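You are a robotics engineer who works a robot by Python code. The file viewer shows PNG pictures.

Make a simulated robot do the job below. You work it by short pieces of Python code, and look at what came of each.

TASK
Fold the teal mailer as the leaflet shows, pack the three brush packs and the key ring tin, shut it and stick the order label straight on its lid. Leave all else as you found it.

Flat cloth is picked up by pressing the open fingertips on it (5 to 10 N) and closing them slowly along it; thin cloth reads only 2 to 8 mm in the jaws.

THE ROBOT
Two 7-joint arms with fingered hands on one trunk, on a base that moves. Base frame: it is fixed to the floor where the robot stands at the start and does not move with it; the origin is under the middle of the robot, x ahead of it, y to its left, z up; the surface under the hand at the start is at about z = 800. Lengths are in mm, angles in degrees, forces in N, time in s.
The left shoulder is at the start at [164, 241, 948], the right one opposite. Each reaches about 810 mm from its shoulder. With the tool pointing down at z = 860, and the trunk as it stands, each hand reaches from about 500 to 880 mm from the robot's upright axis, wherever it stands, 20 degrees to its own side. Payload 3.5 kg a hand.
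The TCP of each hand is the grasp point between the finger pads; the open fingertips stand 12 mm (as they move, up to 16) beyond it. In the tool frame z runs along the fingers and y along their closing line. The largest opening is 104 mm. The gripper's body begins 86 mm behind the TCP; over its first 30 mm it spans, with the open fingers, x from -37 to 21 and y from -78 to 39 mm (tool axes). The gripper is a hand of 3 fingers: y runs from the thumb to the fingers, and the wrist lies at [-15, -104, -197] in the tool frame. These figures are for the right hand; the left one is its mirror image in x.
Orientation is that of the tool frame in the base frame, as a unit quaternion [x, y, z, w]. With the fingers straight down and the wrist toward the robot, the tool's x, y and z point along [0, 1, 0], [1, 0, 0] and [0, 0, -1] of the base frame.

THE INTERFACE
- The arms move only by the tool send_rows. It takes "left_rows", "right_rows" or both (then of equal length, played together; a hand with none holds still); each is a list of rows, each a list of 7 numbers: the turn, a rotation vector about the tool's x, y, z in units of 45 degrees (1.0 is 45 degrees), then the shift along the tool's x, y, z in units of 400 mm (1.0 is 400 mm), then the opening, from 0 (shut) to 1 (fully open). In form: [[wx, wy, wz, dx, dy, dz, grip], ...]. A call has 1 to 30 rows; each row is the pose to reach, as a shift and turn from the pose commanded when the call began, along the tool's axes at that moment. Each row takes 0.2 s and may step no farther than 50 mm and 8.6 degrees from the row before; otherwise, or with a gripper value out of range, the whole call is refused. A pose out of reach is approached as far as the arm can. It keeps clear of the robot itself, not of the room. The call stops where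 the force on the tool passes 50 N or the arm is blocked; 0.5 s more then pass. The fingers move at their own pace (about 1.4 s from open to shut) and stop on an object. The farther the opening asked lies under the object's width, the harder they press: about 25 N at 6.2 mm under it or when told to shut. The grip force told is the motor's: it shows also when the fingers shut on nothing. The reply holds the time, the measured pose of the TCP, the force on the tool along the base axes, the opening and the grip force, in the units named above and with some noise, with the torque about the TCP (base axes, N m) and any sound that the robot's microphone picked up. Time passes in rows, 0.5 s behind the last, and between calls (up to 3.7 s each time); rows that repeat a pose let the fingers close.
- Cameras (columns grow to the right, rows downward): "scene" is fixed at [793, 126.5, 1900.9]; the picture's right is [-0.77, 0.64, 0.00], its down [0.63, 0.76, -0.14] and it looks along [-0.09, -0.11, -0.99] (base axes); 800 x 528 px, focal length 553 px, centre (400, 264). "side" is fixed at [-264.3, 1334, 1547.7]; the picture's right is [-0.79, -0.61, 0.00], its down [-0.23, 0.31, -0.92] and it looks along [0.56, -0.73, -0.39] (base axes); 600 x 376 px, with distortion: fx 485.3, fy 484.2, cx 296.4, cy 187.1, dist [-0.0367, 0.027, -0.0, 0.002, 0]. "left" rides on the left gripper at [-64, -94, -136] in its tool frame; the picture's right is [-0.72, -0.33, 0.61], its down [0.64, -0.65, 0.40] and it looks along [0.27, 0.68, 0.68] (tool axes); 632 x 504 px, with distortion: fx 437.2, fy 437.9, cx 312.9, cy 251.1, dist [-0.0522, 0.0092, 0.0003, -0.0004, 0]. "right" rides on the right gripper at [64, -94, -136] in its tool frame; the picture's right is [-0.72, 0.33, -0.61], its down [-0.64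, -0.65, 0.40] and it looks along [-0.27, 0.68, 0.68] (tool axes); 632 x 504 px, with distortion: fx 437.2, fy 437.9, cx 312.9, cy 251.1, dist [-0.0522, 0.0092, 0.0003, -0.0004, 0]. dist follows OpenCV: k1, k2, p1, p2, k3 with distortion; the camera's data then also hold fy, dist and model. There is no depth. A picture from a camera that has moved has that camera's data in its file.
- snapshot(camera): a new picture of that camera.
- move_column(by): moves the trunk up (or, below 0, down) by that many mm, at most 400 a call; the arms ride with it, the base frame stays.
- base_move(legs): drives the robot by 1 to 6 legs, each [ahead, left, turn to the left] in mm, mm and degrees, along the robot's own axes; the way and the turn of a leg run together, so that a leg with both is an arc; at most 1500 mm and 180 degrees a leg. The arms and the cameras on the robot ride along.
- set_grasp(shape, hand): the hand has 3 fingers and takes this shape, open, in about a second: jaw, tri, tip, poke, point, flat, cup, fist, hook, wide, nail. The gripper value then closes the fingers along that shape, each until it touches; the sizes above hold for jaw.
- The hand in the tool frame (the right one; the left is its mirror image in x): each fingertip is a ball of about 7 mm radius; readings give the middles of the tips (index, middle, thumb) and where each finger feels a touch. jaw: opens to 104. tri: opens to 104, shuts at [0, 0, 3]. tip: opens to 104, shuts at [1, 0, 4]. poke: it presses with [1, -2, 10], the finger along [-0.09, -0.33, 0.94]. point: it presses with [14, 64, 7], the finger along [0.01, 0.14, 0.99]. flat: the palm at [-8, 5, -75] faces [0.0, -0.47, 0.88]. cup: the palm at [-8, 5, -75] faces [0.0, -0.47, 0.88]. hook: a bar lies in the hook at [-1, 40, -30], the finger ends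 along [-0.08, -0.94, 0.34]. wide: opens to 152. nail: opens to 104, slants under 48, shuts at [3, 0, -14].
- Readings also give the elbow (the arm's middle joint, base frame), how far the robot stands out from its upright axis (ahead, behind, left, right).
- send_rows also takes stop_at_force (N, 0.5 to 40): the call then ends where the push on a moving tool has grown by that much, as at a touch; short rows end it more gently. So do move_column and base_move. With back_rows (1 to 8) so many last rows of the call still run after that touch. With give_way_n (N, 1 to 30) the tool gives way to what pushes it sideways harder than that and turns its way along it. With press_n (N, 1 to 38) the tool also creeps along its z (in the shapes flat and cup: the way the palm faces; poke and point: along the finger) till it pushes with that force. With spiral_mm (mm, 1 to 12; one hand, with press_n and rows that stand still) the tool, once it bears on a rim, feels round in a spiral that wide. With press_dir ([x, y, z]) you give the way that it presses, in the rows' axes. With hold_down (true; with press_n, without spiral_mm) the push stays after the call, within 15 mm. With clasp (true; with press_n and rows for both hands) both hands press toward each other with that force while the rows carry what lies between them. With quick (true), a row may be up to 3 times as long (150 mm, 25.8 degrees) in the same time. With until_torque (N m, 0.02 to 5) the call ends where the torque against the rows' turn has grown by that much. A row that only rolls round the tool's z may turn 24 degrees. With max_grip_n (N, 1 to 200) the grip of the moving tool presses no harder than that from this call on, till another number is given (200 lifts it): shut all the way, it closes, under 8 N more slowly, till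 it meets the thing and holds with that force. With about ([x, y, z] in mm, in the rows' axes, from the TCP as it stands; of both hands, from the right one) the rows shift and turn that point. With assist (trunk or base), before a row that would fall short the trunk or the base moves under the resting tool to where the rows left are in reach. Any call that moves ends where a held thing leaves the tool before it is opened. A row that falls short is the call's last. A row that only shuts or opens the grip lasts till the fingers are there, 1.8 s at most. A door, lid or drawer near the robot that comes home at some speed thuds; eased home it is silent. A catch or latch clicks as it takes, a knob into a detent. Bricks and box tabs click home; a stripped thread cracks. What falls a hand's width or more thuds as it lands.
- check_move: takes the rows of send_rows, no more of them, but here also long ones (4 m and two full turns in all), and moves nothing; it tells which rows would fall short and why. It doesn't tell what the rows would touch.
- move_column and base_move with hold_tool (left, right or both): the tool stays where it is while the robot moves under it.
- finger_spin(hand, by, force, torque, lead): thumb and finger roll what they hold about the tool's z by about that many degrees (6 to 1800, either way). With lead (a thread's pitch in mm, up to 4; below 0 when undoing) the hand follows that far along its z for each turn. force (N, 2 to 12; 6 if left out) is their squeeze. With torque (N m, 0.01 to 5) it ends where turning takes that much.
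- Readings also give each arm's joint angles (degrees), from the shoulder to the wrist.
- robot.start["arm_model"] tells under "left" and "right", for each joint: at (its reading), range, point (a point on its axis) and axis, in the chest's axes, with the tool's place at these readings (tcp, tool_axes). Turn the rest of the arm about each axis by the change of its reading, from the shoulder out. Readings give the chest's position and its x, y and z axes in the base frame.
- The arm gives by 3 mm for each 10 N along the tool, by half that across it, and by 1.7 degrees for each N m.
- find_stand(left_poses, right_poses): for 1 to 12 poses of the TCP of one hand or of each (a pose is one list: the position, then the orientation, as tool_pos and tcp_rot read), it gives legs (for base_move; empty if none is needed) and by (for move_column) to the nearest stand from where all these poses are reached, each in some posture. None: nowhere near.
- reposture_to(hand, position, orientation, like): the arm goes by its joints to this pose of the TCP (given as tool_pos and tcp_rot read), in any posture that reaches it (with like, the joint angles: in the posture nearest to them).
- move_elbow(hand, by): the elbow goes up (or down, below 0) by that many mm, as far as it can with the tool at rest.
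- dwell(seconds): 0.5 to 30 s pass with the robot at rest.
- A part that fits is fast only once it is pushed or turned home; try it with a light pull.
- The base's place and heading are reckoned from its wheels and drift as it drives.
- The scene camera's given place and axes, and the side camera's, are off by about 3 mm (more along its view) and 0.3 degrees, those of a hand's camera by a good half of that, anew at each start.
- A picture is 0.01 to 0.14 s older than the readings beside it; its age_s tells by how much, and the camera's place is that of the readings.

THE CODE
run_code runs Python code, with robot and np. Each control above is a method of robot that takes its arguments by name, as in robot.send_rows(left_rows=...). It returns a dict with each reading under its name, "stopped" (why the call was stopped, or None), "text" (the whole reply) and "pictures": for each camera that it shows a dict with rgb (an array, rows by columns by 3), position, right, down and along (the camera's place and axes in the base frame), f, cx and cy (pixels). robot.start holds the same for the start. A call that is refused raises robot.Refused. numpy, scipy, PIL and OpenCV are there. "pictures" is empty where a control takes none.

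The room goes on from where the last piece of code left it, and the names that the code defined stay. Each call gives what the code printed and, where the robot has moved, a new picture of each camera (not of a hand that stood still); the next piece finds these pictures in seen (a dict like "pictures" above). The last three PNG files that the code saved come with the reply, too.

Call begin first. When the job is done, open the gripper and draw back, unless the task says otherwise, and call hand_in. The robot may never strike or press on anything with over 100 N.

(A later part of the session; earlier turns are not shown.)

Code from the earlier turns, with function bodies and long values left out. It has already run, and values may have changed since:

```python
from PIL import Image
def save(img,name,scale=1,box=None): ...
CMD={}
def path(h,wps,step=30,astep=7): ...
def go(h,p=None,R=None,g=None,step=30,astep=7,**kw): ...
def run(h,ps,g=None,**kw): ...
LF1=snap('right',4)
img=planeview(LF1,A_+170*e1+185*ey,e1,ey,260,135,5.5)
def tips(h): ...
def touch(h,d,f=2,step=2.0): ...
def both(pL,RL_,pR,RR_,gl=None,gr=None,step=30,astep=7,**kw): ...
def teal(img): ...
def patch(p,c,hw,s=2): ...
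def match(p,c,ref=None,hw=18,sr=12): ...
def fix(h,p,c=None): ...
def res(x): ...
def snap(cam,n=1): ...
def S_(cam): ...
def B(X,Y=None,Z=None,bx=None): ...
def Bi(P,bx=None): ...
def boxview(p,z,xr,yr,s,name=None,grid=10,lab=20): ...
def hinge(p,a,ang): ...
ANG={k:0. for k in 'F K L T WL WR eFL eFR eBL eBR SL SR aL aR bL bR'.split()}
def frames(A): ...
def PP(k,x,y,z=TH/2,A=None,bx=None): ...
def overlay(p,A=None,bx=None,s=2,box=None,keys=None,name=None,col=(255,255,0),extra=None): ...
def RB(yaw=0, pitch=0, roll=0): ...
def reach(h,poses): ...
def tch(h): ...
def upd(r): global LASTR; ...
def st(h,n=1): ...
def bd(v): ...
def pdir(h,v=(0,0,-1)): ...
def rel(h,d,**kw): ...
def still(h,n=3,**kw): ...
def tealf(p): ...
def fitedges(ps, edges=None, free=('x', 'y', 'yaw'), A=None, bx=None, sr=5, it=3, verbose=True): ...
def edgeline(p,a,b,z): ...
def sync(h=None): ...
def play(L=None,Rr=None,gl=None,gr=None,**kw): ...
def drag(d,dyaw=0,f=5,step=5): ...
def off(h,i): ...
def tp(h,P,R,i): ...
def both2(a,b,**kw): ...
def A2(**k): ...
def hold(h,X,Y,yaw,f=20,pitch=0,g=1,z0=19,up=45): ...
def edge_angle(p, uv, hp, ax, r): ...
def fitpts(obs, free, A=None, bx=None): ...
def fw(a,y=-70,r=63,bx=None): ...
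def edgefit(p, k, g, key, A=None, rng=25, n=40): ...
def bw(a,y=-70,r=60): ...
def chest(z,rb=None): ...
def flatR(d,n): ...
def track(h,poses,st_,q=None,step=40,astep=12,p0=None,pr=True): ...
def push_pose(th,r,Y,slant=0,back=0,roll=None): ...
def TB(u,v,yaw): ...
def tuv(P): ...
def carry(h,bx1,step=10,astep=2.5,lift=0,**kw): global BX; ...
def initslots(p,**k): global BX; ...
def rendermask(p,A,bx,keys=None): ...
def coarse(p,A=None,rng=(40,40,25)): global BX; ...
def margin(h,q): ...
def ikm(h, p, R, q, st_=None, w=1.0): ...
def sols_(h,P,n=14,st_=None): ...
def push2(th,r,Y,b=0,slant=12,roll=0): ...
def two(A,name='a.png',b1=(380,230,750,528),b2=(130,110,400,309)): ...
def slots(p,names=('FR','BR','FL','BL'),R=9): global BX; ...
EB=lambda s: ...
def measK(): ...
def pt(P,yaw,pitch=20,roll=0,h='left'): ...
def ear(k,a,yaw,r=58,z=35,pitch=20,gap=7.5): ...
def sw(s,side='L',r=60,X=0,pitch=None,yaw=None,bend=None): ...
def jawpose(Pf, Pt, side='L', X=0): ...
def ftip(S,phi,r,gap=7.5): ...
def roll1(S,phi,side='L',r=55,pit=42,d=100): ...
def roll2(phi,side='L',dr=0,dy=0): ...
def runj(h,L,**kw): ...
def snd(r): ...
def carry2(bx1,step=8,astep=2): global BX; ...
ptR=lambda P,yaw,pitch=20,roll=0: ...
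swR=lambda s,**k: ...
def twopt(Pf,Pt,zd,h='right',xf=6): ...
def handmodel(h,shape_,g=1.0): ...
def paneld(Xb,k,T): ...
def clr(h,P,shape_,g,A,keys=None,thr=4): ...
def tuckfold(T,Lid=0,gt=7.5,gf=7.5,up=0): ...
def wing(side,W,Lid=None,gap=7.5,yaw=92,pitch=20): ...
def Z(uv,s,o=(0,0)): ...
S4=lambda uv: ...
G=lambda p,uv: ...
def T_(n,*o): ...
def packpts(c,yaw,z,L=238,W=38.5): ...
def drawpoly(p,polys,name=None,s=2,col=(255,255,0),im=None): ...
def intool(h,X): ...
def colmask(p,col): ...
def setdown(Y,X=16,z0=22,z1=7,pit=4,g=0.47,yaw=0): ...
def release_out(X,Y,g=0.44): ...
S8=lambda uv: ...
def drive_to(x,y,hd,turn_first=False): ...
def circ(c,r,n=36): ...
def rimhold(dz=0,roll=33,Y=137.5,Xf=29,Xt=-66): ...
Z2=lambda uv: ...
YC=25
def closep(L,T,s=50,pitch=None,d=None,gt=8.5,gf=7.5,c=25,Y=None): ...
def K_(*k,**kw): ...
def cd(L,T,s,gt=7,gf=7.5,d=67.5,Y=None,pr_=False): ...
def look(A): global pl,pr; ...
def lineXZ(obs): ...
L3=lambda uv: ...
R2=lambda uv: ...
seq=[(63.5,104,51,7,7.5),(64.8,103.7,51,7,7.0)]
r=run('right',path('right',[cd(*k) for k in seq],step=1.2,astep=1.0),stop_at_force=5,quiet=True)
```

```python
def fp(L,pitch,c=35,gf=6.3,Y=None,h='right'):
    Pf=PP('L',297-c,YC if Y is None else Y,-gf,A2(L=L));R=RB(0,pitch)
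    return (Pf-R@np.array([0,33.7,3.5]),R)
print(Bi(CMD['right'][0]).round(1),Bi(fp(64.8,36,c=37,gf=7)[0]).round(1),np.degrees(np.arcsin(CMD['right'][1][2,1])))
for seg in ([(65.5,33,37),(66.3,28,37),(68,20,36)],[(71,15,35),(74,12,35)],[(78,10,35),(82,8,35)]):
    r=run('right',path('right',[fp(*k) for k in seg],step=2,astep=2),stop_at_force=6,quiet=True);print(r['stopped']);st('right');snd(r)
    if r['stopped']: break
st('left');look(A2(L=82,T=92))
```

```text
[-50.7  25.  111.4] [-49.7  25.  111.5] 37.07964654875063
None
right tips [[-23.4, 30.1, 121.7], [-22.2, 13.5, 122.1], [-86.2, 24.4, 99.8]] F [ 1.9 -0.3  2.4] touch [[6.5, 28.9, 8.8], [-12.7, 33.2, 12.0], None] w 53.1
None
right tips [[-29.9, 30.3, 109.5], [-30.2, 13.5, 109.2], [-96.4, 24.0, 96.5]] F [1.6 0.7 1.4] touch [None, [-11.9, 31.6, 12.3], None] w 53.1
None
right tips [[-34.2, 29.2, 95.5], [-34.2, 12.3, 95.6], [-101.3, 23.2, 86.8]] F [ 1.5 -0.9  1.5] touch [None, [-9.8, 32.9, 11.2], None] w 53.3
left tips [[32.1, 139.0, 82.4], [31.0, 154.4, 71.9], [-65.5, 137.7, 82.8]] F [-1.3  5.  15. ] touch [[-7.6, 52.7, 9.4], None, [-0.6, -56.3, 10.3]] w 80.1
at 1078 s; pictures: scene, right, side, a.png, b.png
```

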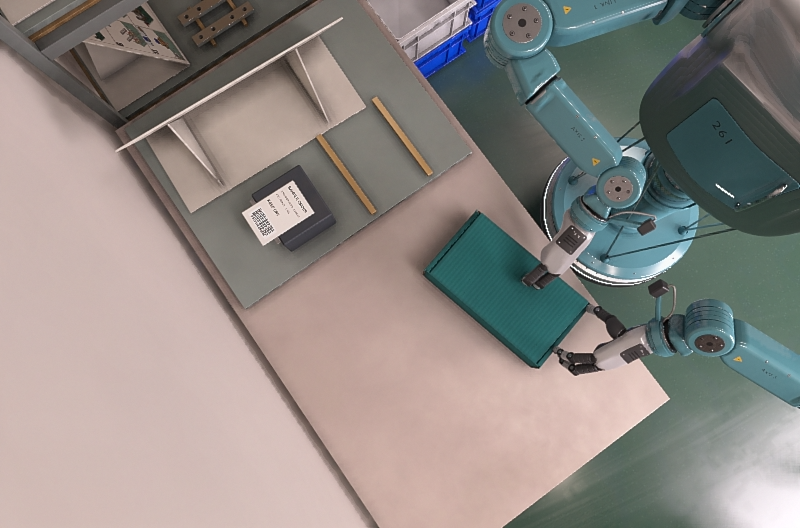

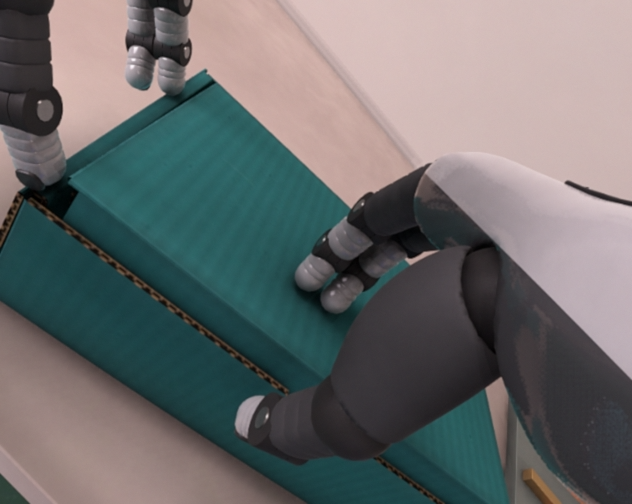

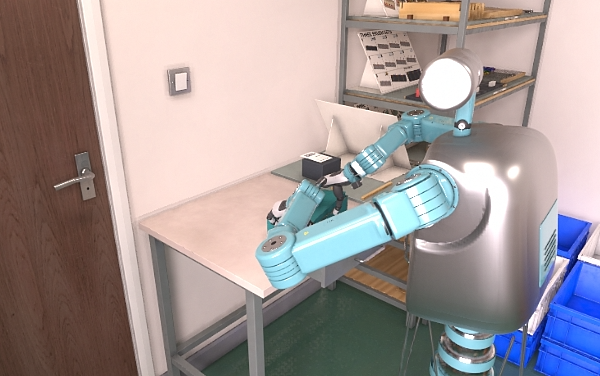

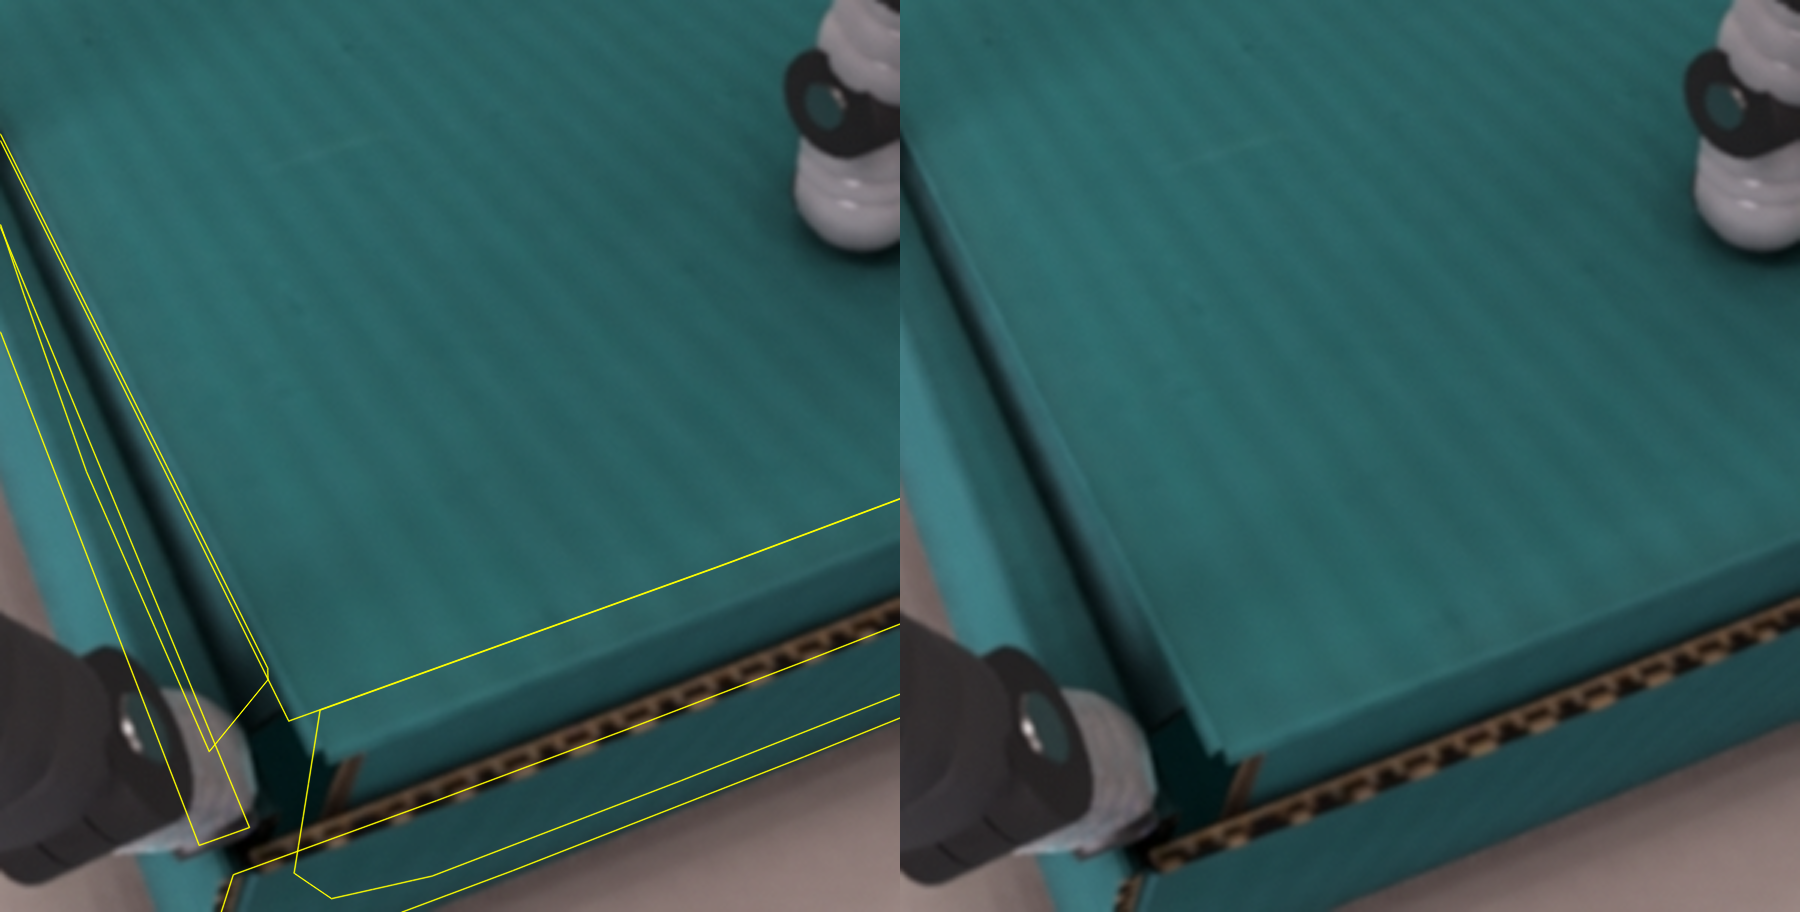

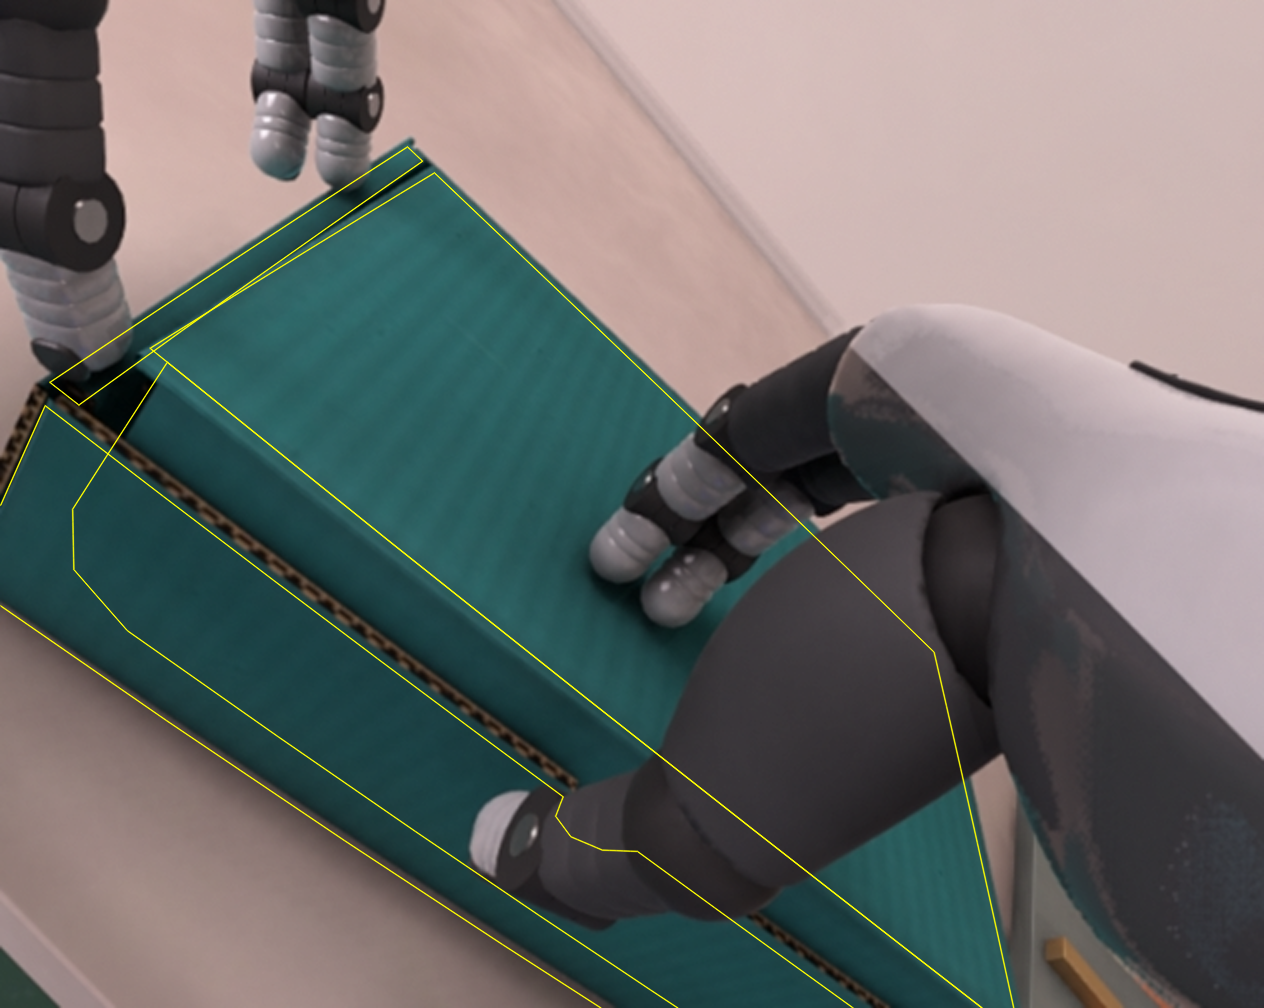

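```python
r=run('right',path('right',[fp(86,6,33),fp(89,5,32)],step=1.5,astep=2),stop_at_force=5,quiet=True);print(r['stopped']);st('right');snd(r)
if not r['stopped']:
    r=run('right',path('right',[fp(92.5,5,32)],step=0.7,astep=2),stop_at_force=4,quiet=True);print(r['stopped']);still('right',3);st('right');snd(r)
look(A2(L=90,T=90));Image.open('a.png').save('c.png')
r=go('right',CMD['right'][0]+[0,0,10],step=1.5,quiet=True);st('right');snd(r)
r=upd(robot.dwell(seconds=2));st('right');look(A2(L=90,T=90))
```

```text
None
right tips [[-37.9, 28.6, 83.4], [-37.9, 11.8, 82.5], [-105.5, 22.5, 78.5]] F [0.2 0.3 1.5] touch [None, [-7.9, 33.0, 13.8], None] w 52.8
stopped in row 8 (right hand): the force on the tool changed by as much as was asked; the commanded pose now lies on the row's line, as far along as the tool got
right tips [[-38.7, 29.4, 80.7], [-38.2, 12.2, 80.0], [-106.2, 23.5, 76.0]] F [-0.9 -0.1  1.9] touch [None, [-7.6, 34.6, 12.6], None] w 53.7
right tips [[-38.0, 29.4, 88.0], [-37.0, 12.7, 88.2], [-105.5, 23.5, 83.3]] F [ 0.1 -0.5  0.2] touch None w 53.3
right tips [[-37.9, 29.5, 88.0], [-37.0, 12.8, 88.2], [-105.5, 23.6, 83.3]] F [-0.1  0.1  0. ] touch None w 53.3
at 1086 s; pictures: scene, right, side, c.png, a.png, b.png
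```

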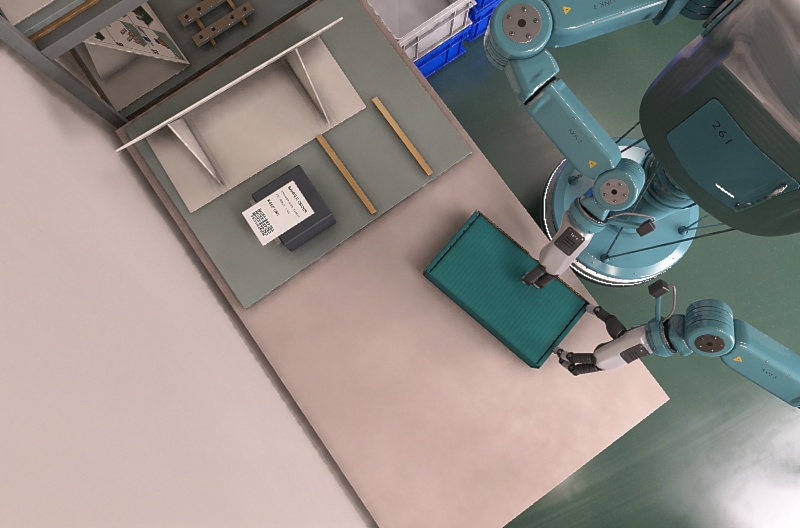

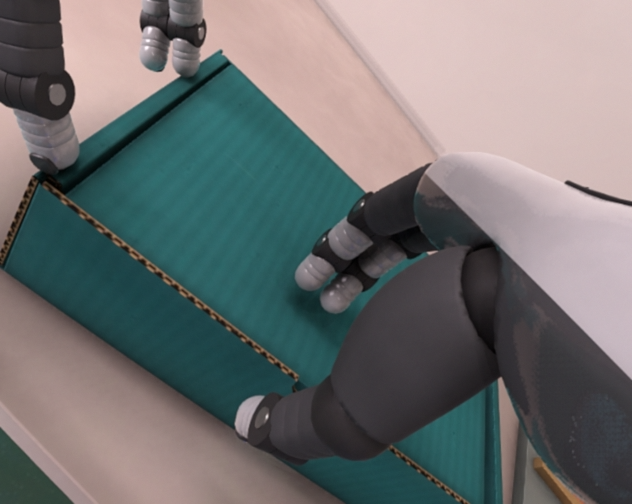

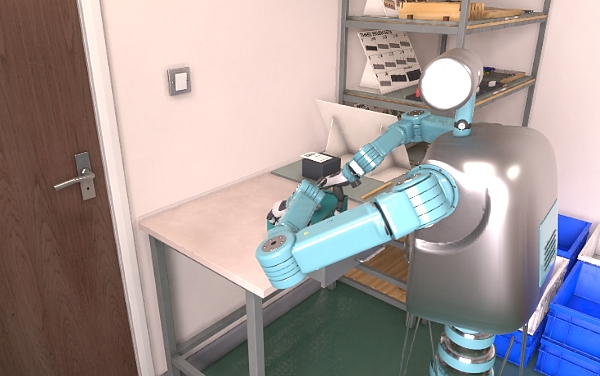

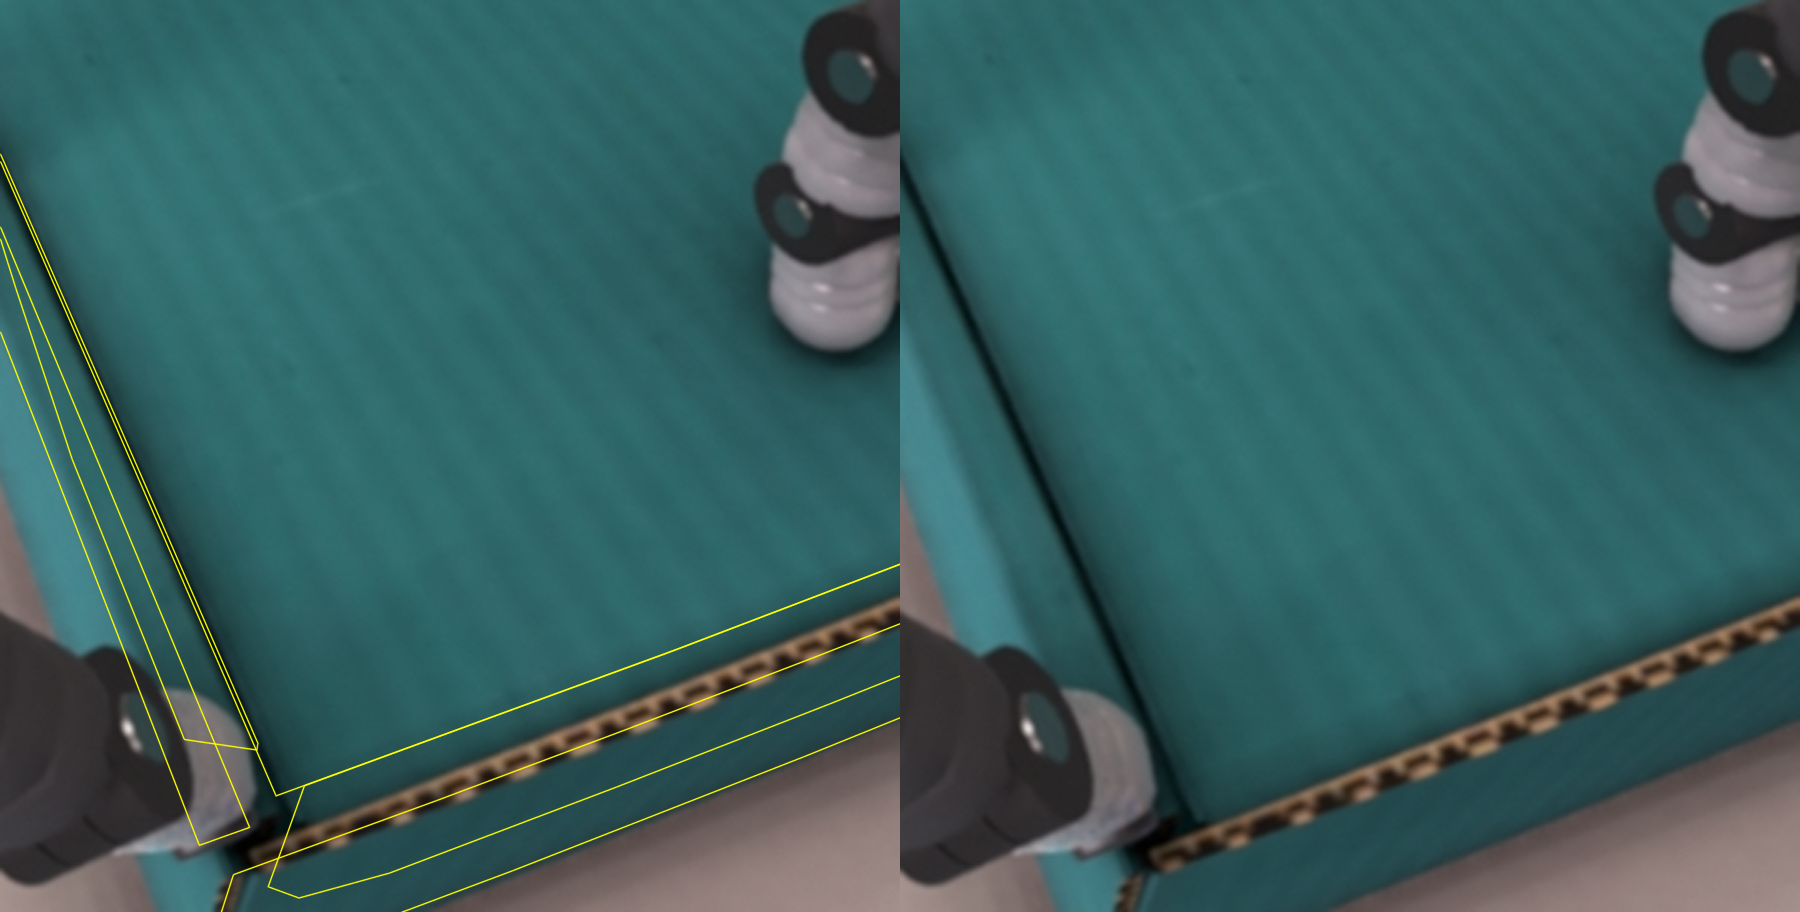

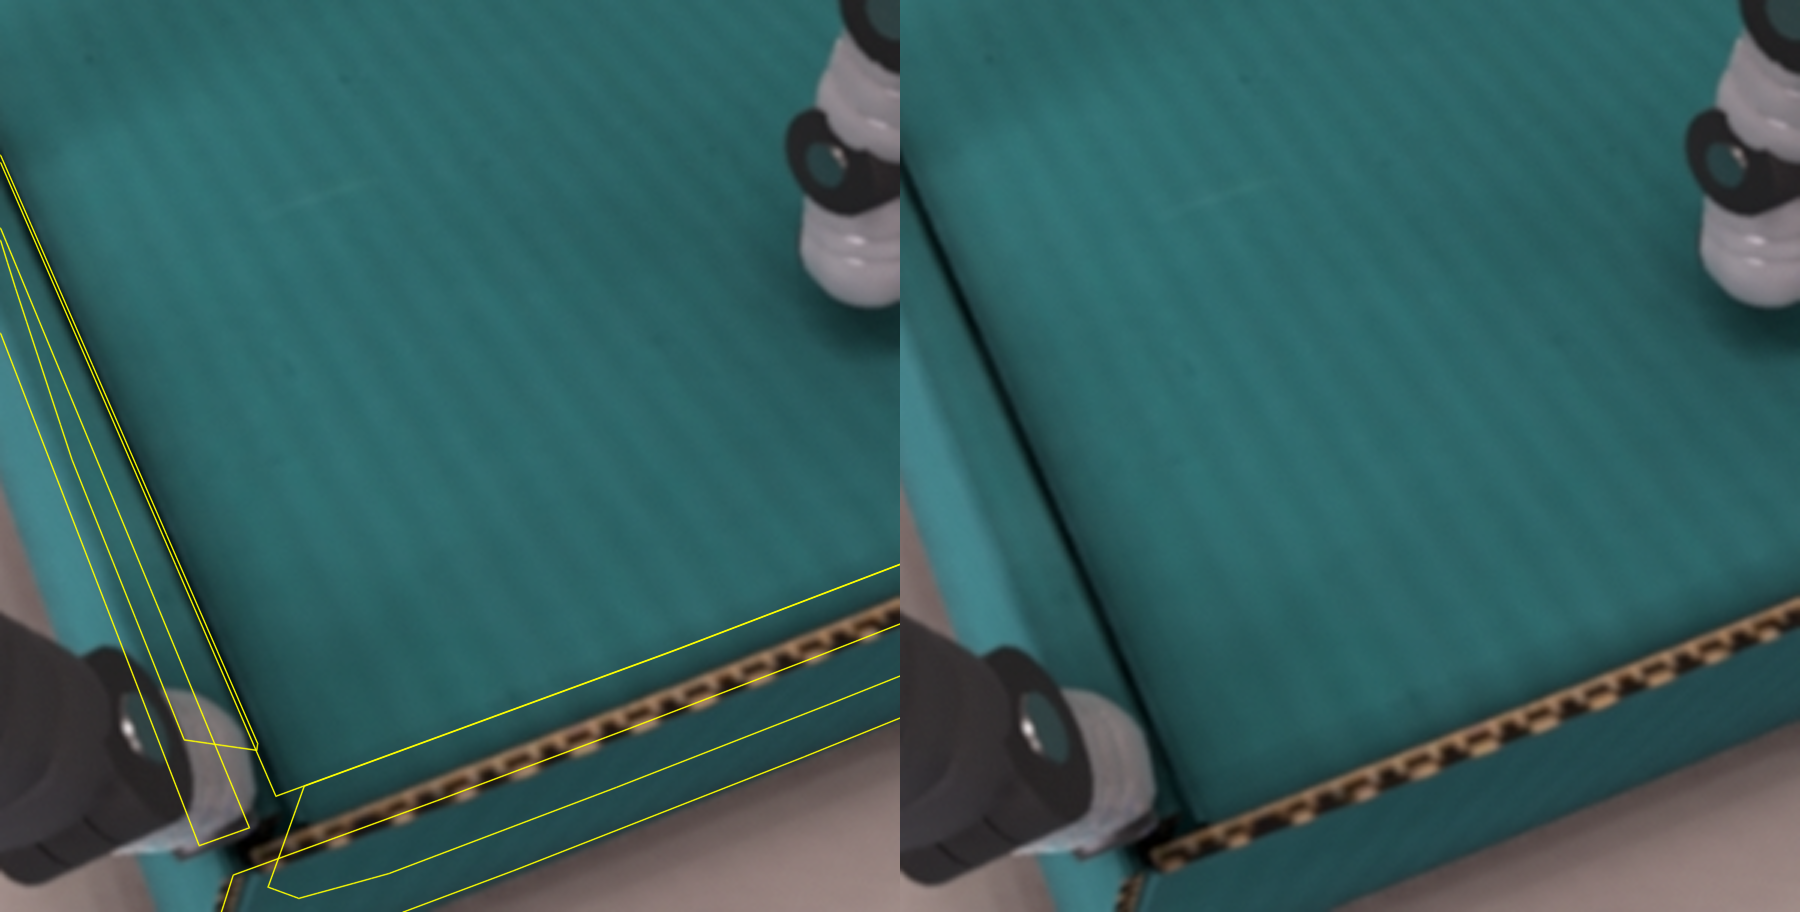

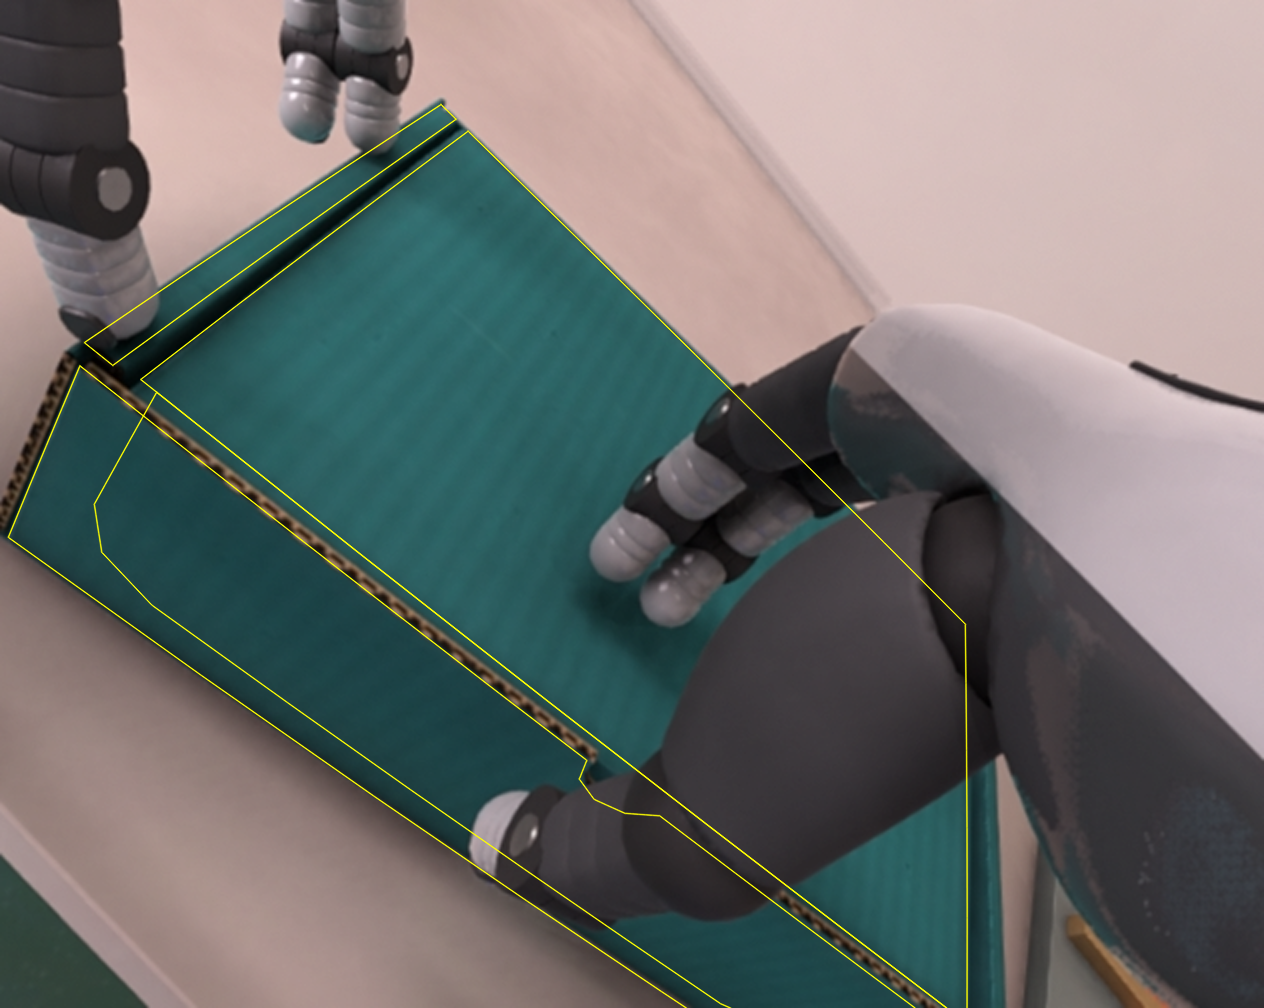

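```python
ANG.update(L=91.3,T=88)
rel('left',[0,6,25]);sync('left');st('left')
go('right',B(-70,0,135),RB(0,0),quiet=True)
go('left',*rimhold(35,Y=150)[0],quiet=True)
pl0=snap('left',3);r=upd(robot.dwell(seconds=20));snd(r);pl=snap('left',3);pr=snap('right',2)
save(np.hstack([pl0['rgb'][200:504,280:632],pl['rgb'][200:504,280:632]]),'a.png',2.5)
sc=snap('scene',4);overlay(sc,s=6,box=(415,195,615,385),keys=['L','F','aL','aR'],name='c.png');overlay(pr,s=2,keys=['L','F','aL','aR'],name='b.png')
```

```text
off left 7.5 0.5
left tips [[29.5, 143.8, 95.5], [28.2, 158.1, 86.3], [-68.5, 143.9, 97.0]] F [0.3 0.2 0.1] touch None w 80.7
at 1109 s; pictures: scene, right, left, side, a.png, c.png, b.png
```

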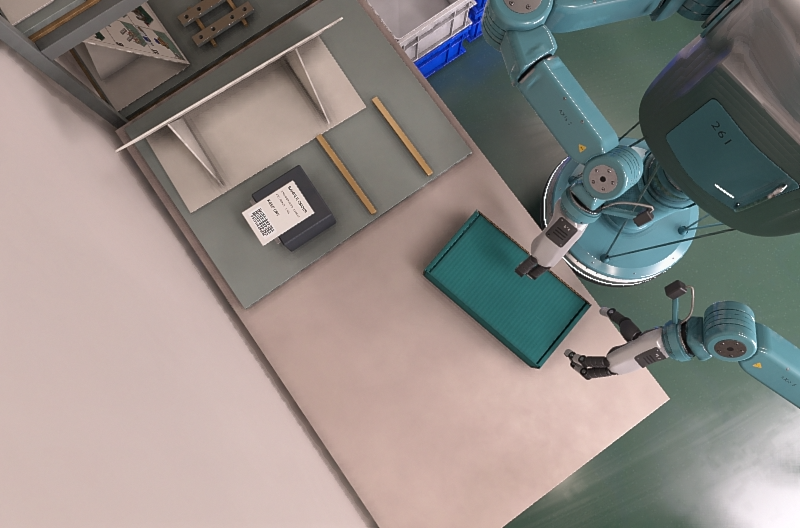

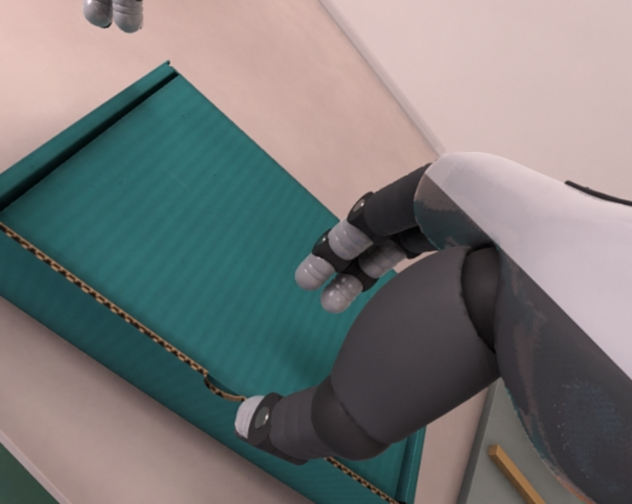

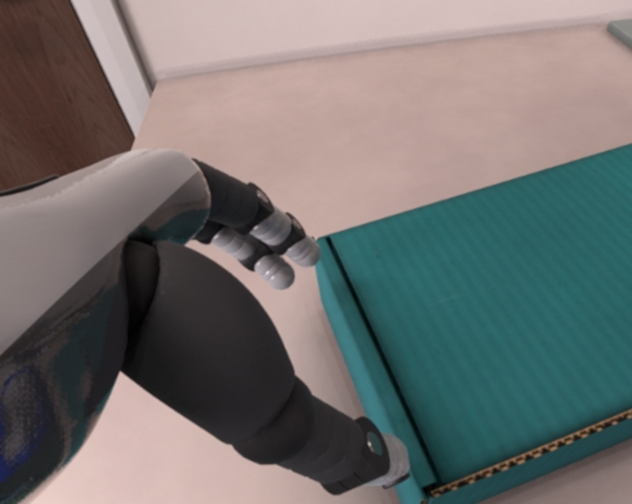

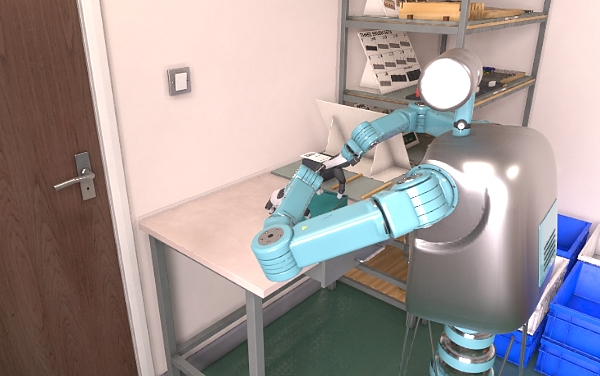

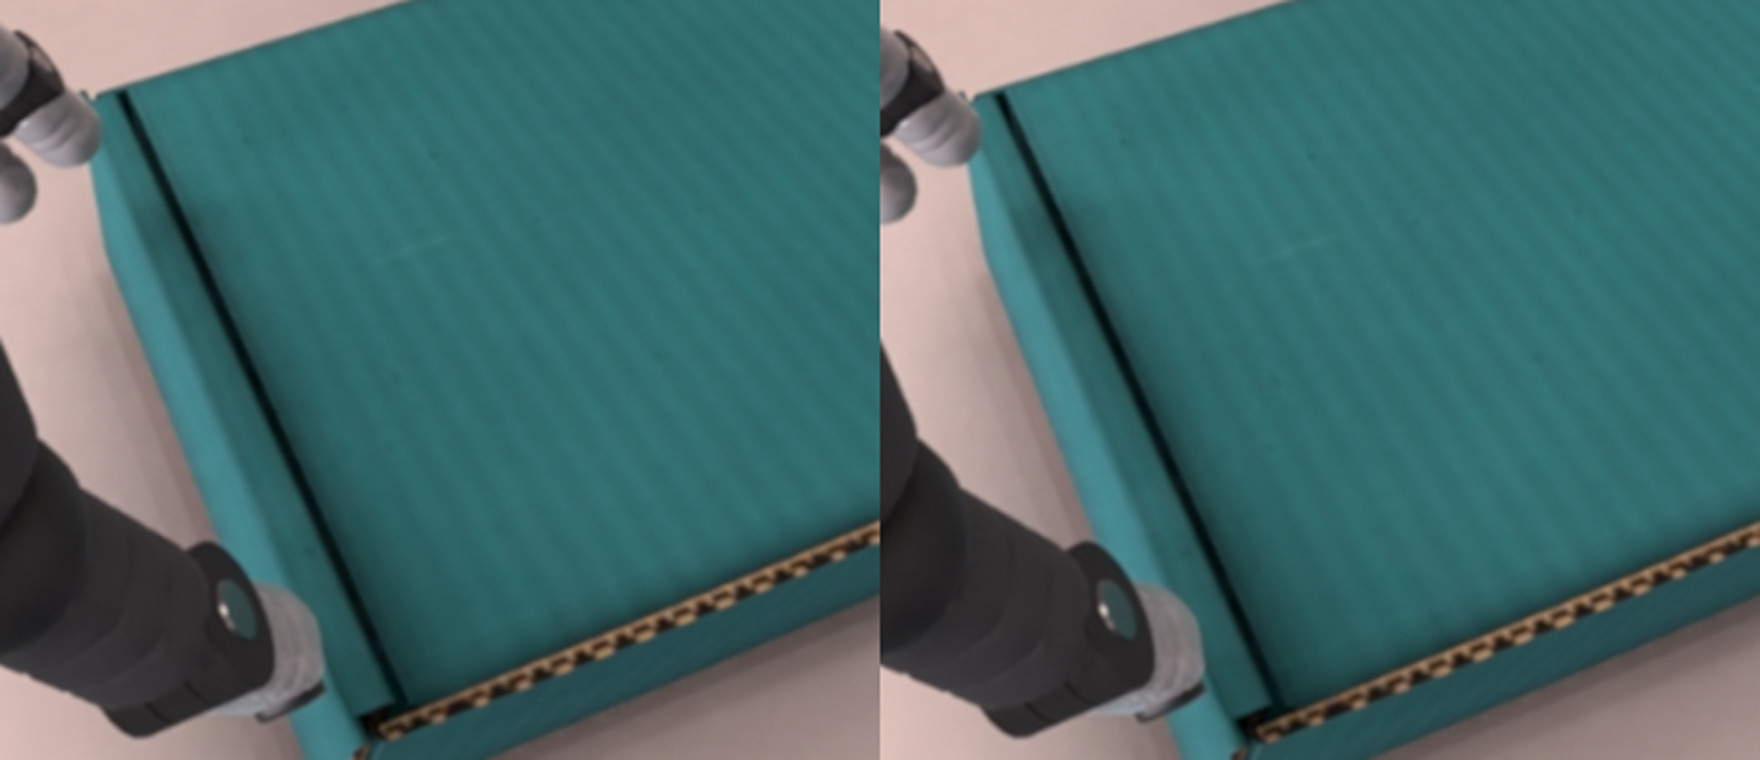

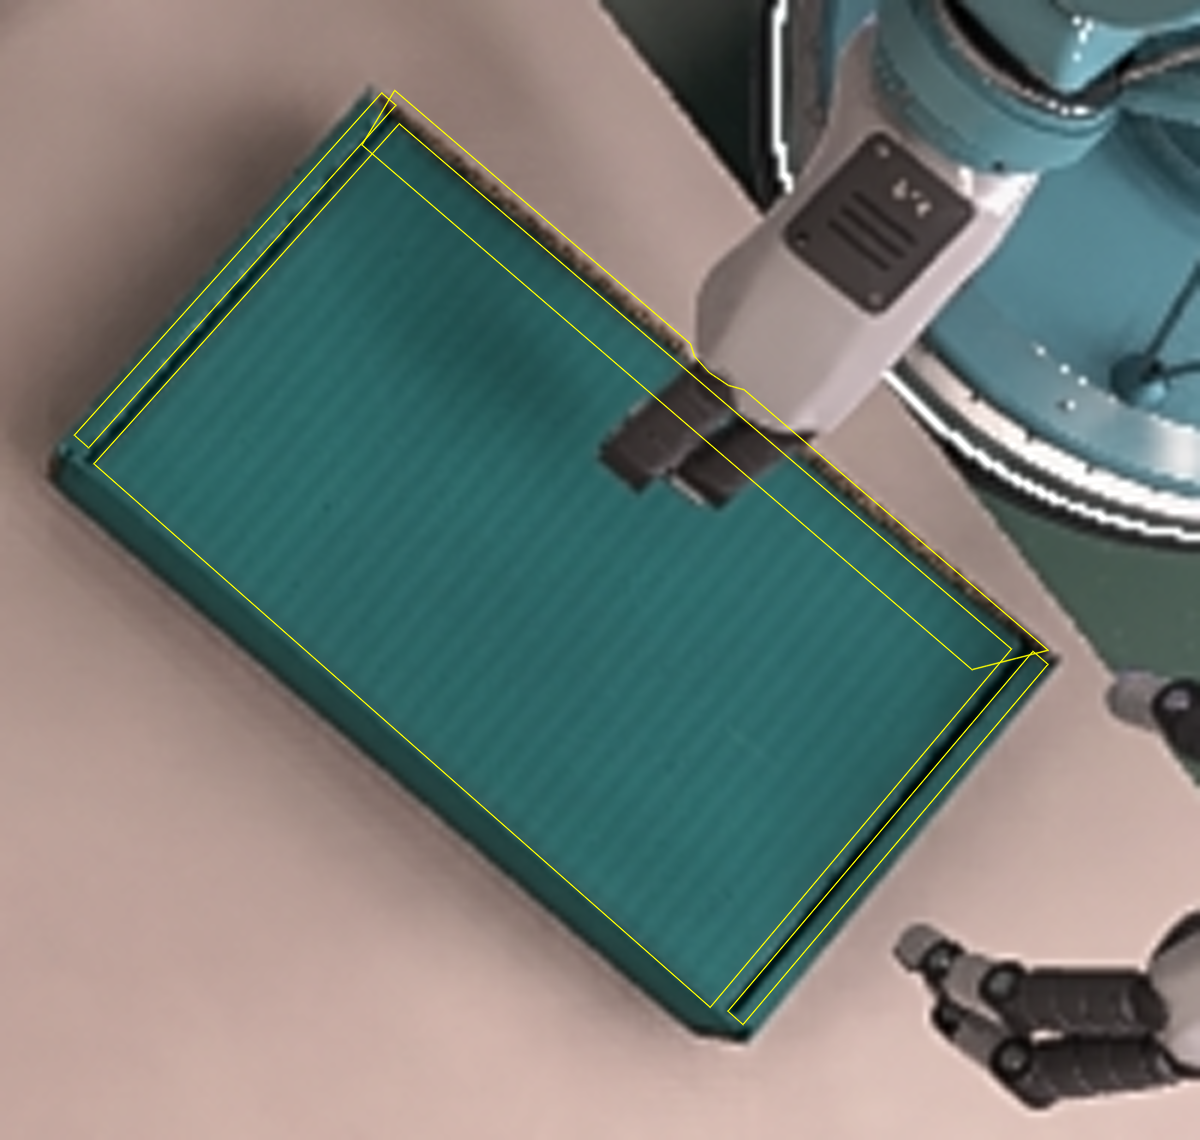

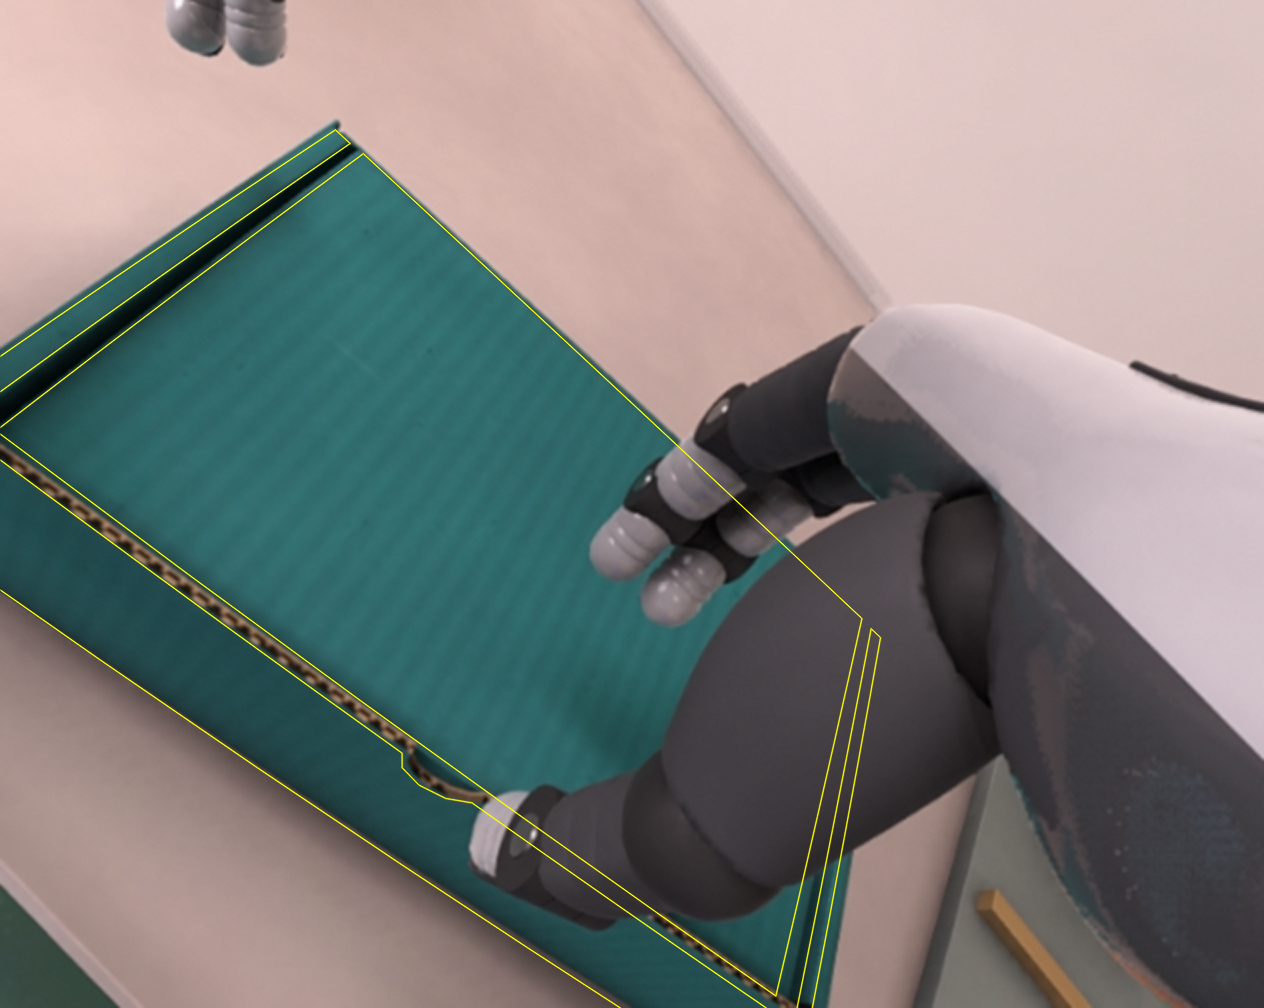

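```python
save(img,'a.png');save(LF1['rgb'],'b.png',2)
```

```text
at 1109 s; pictures: a.png, b.png
```

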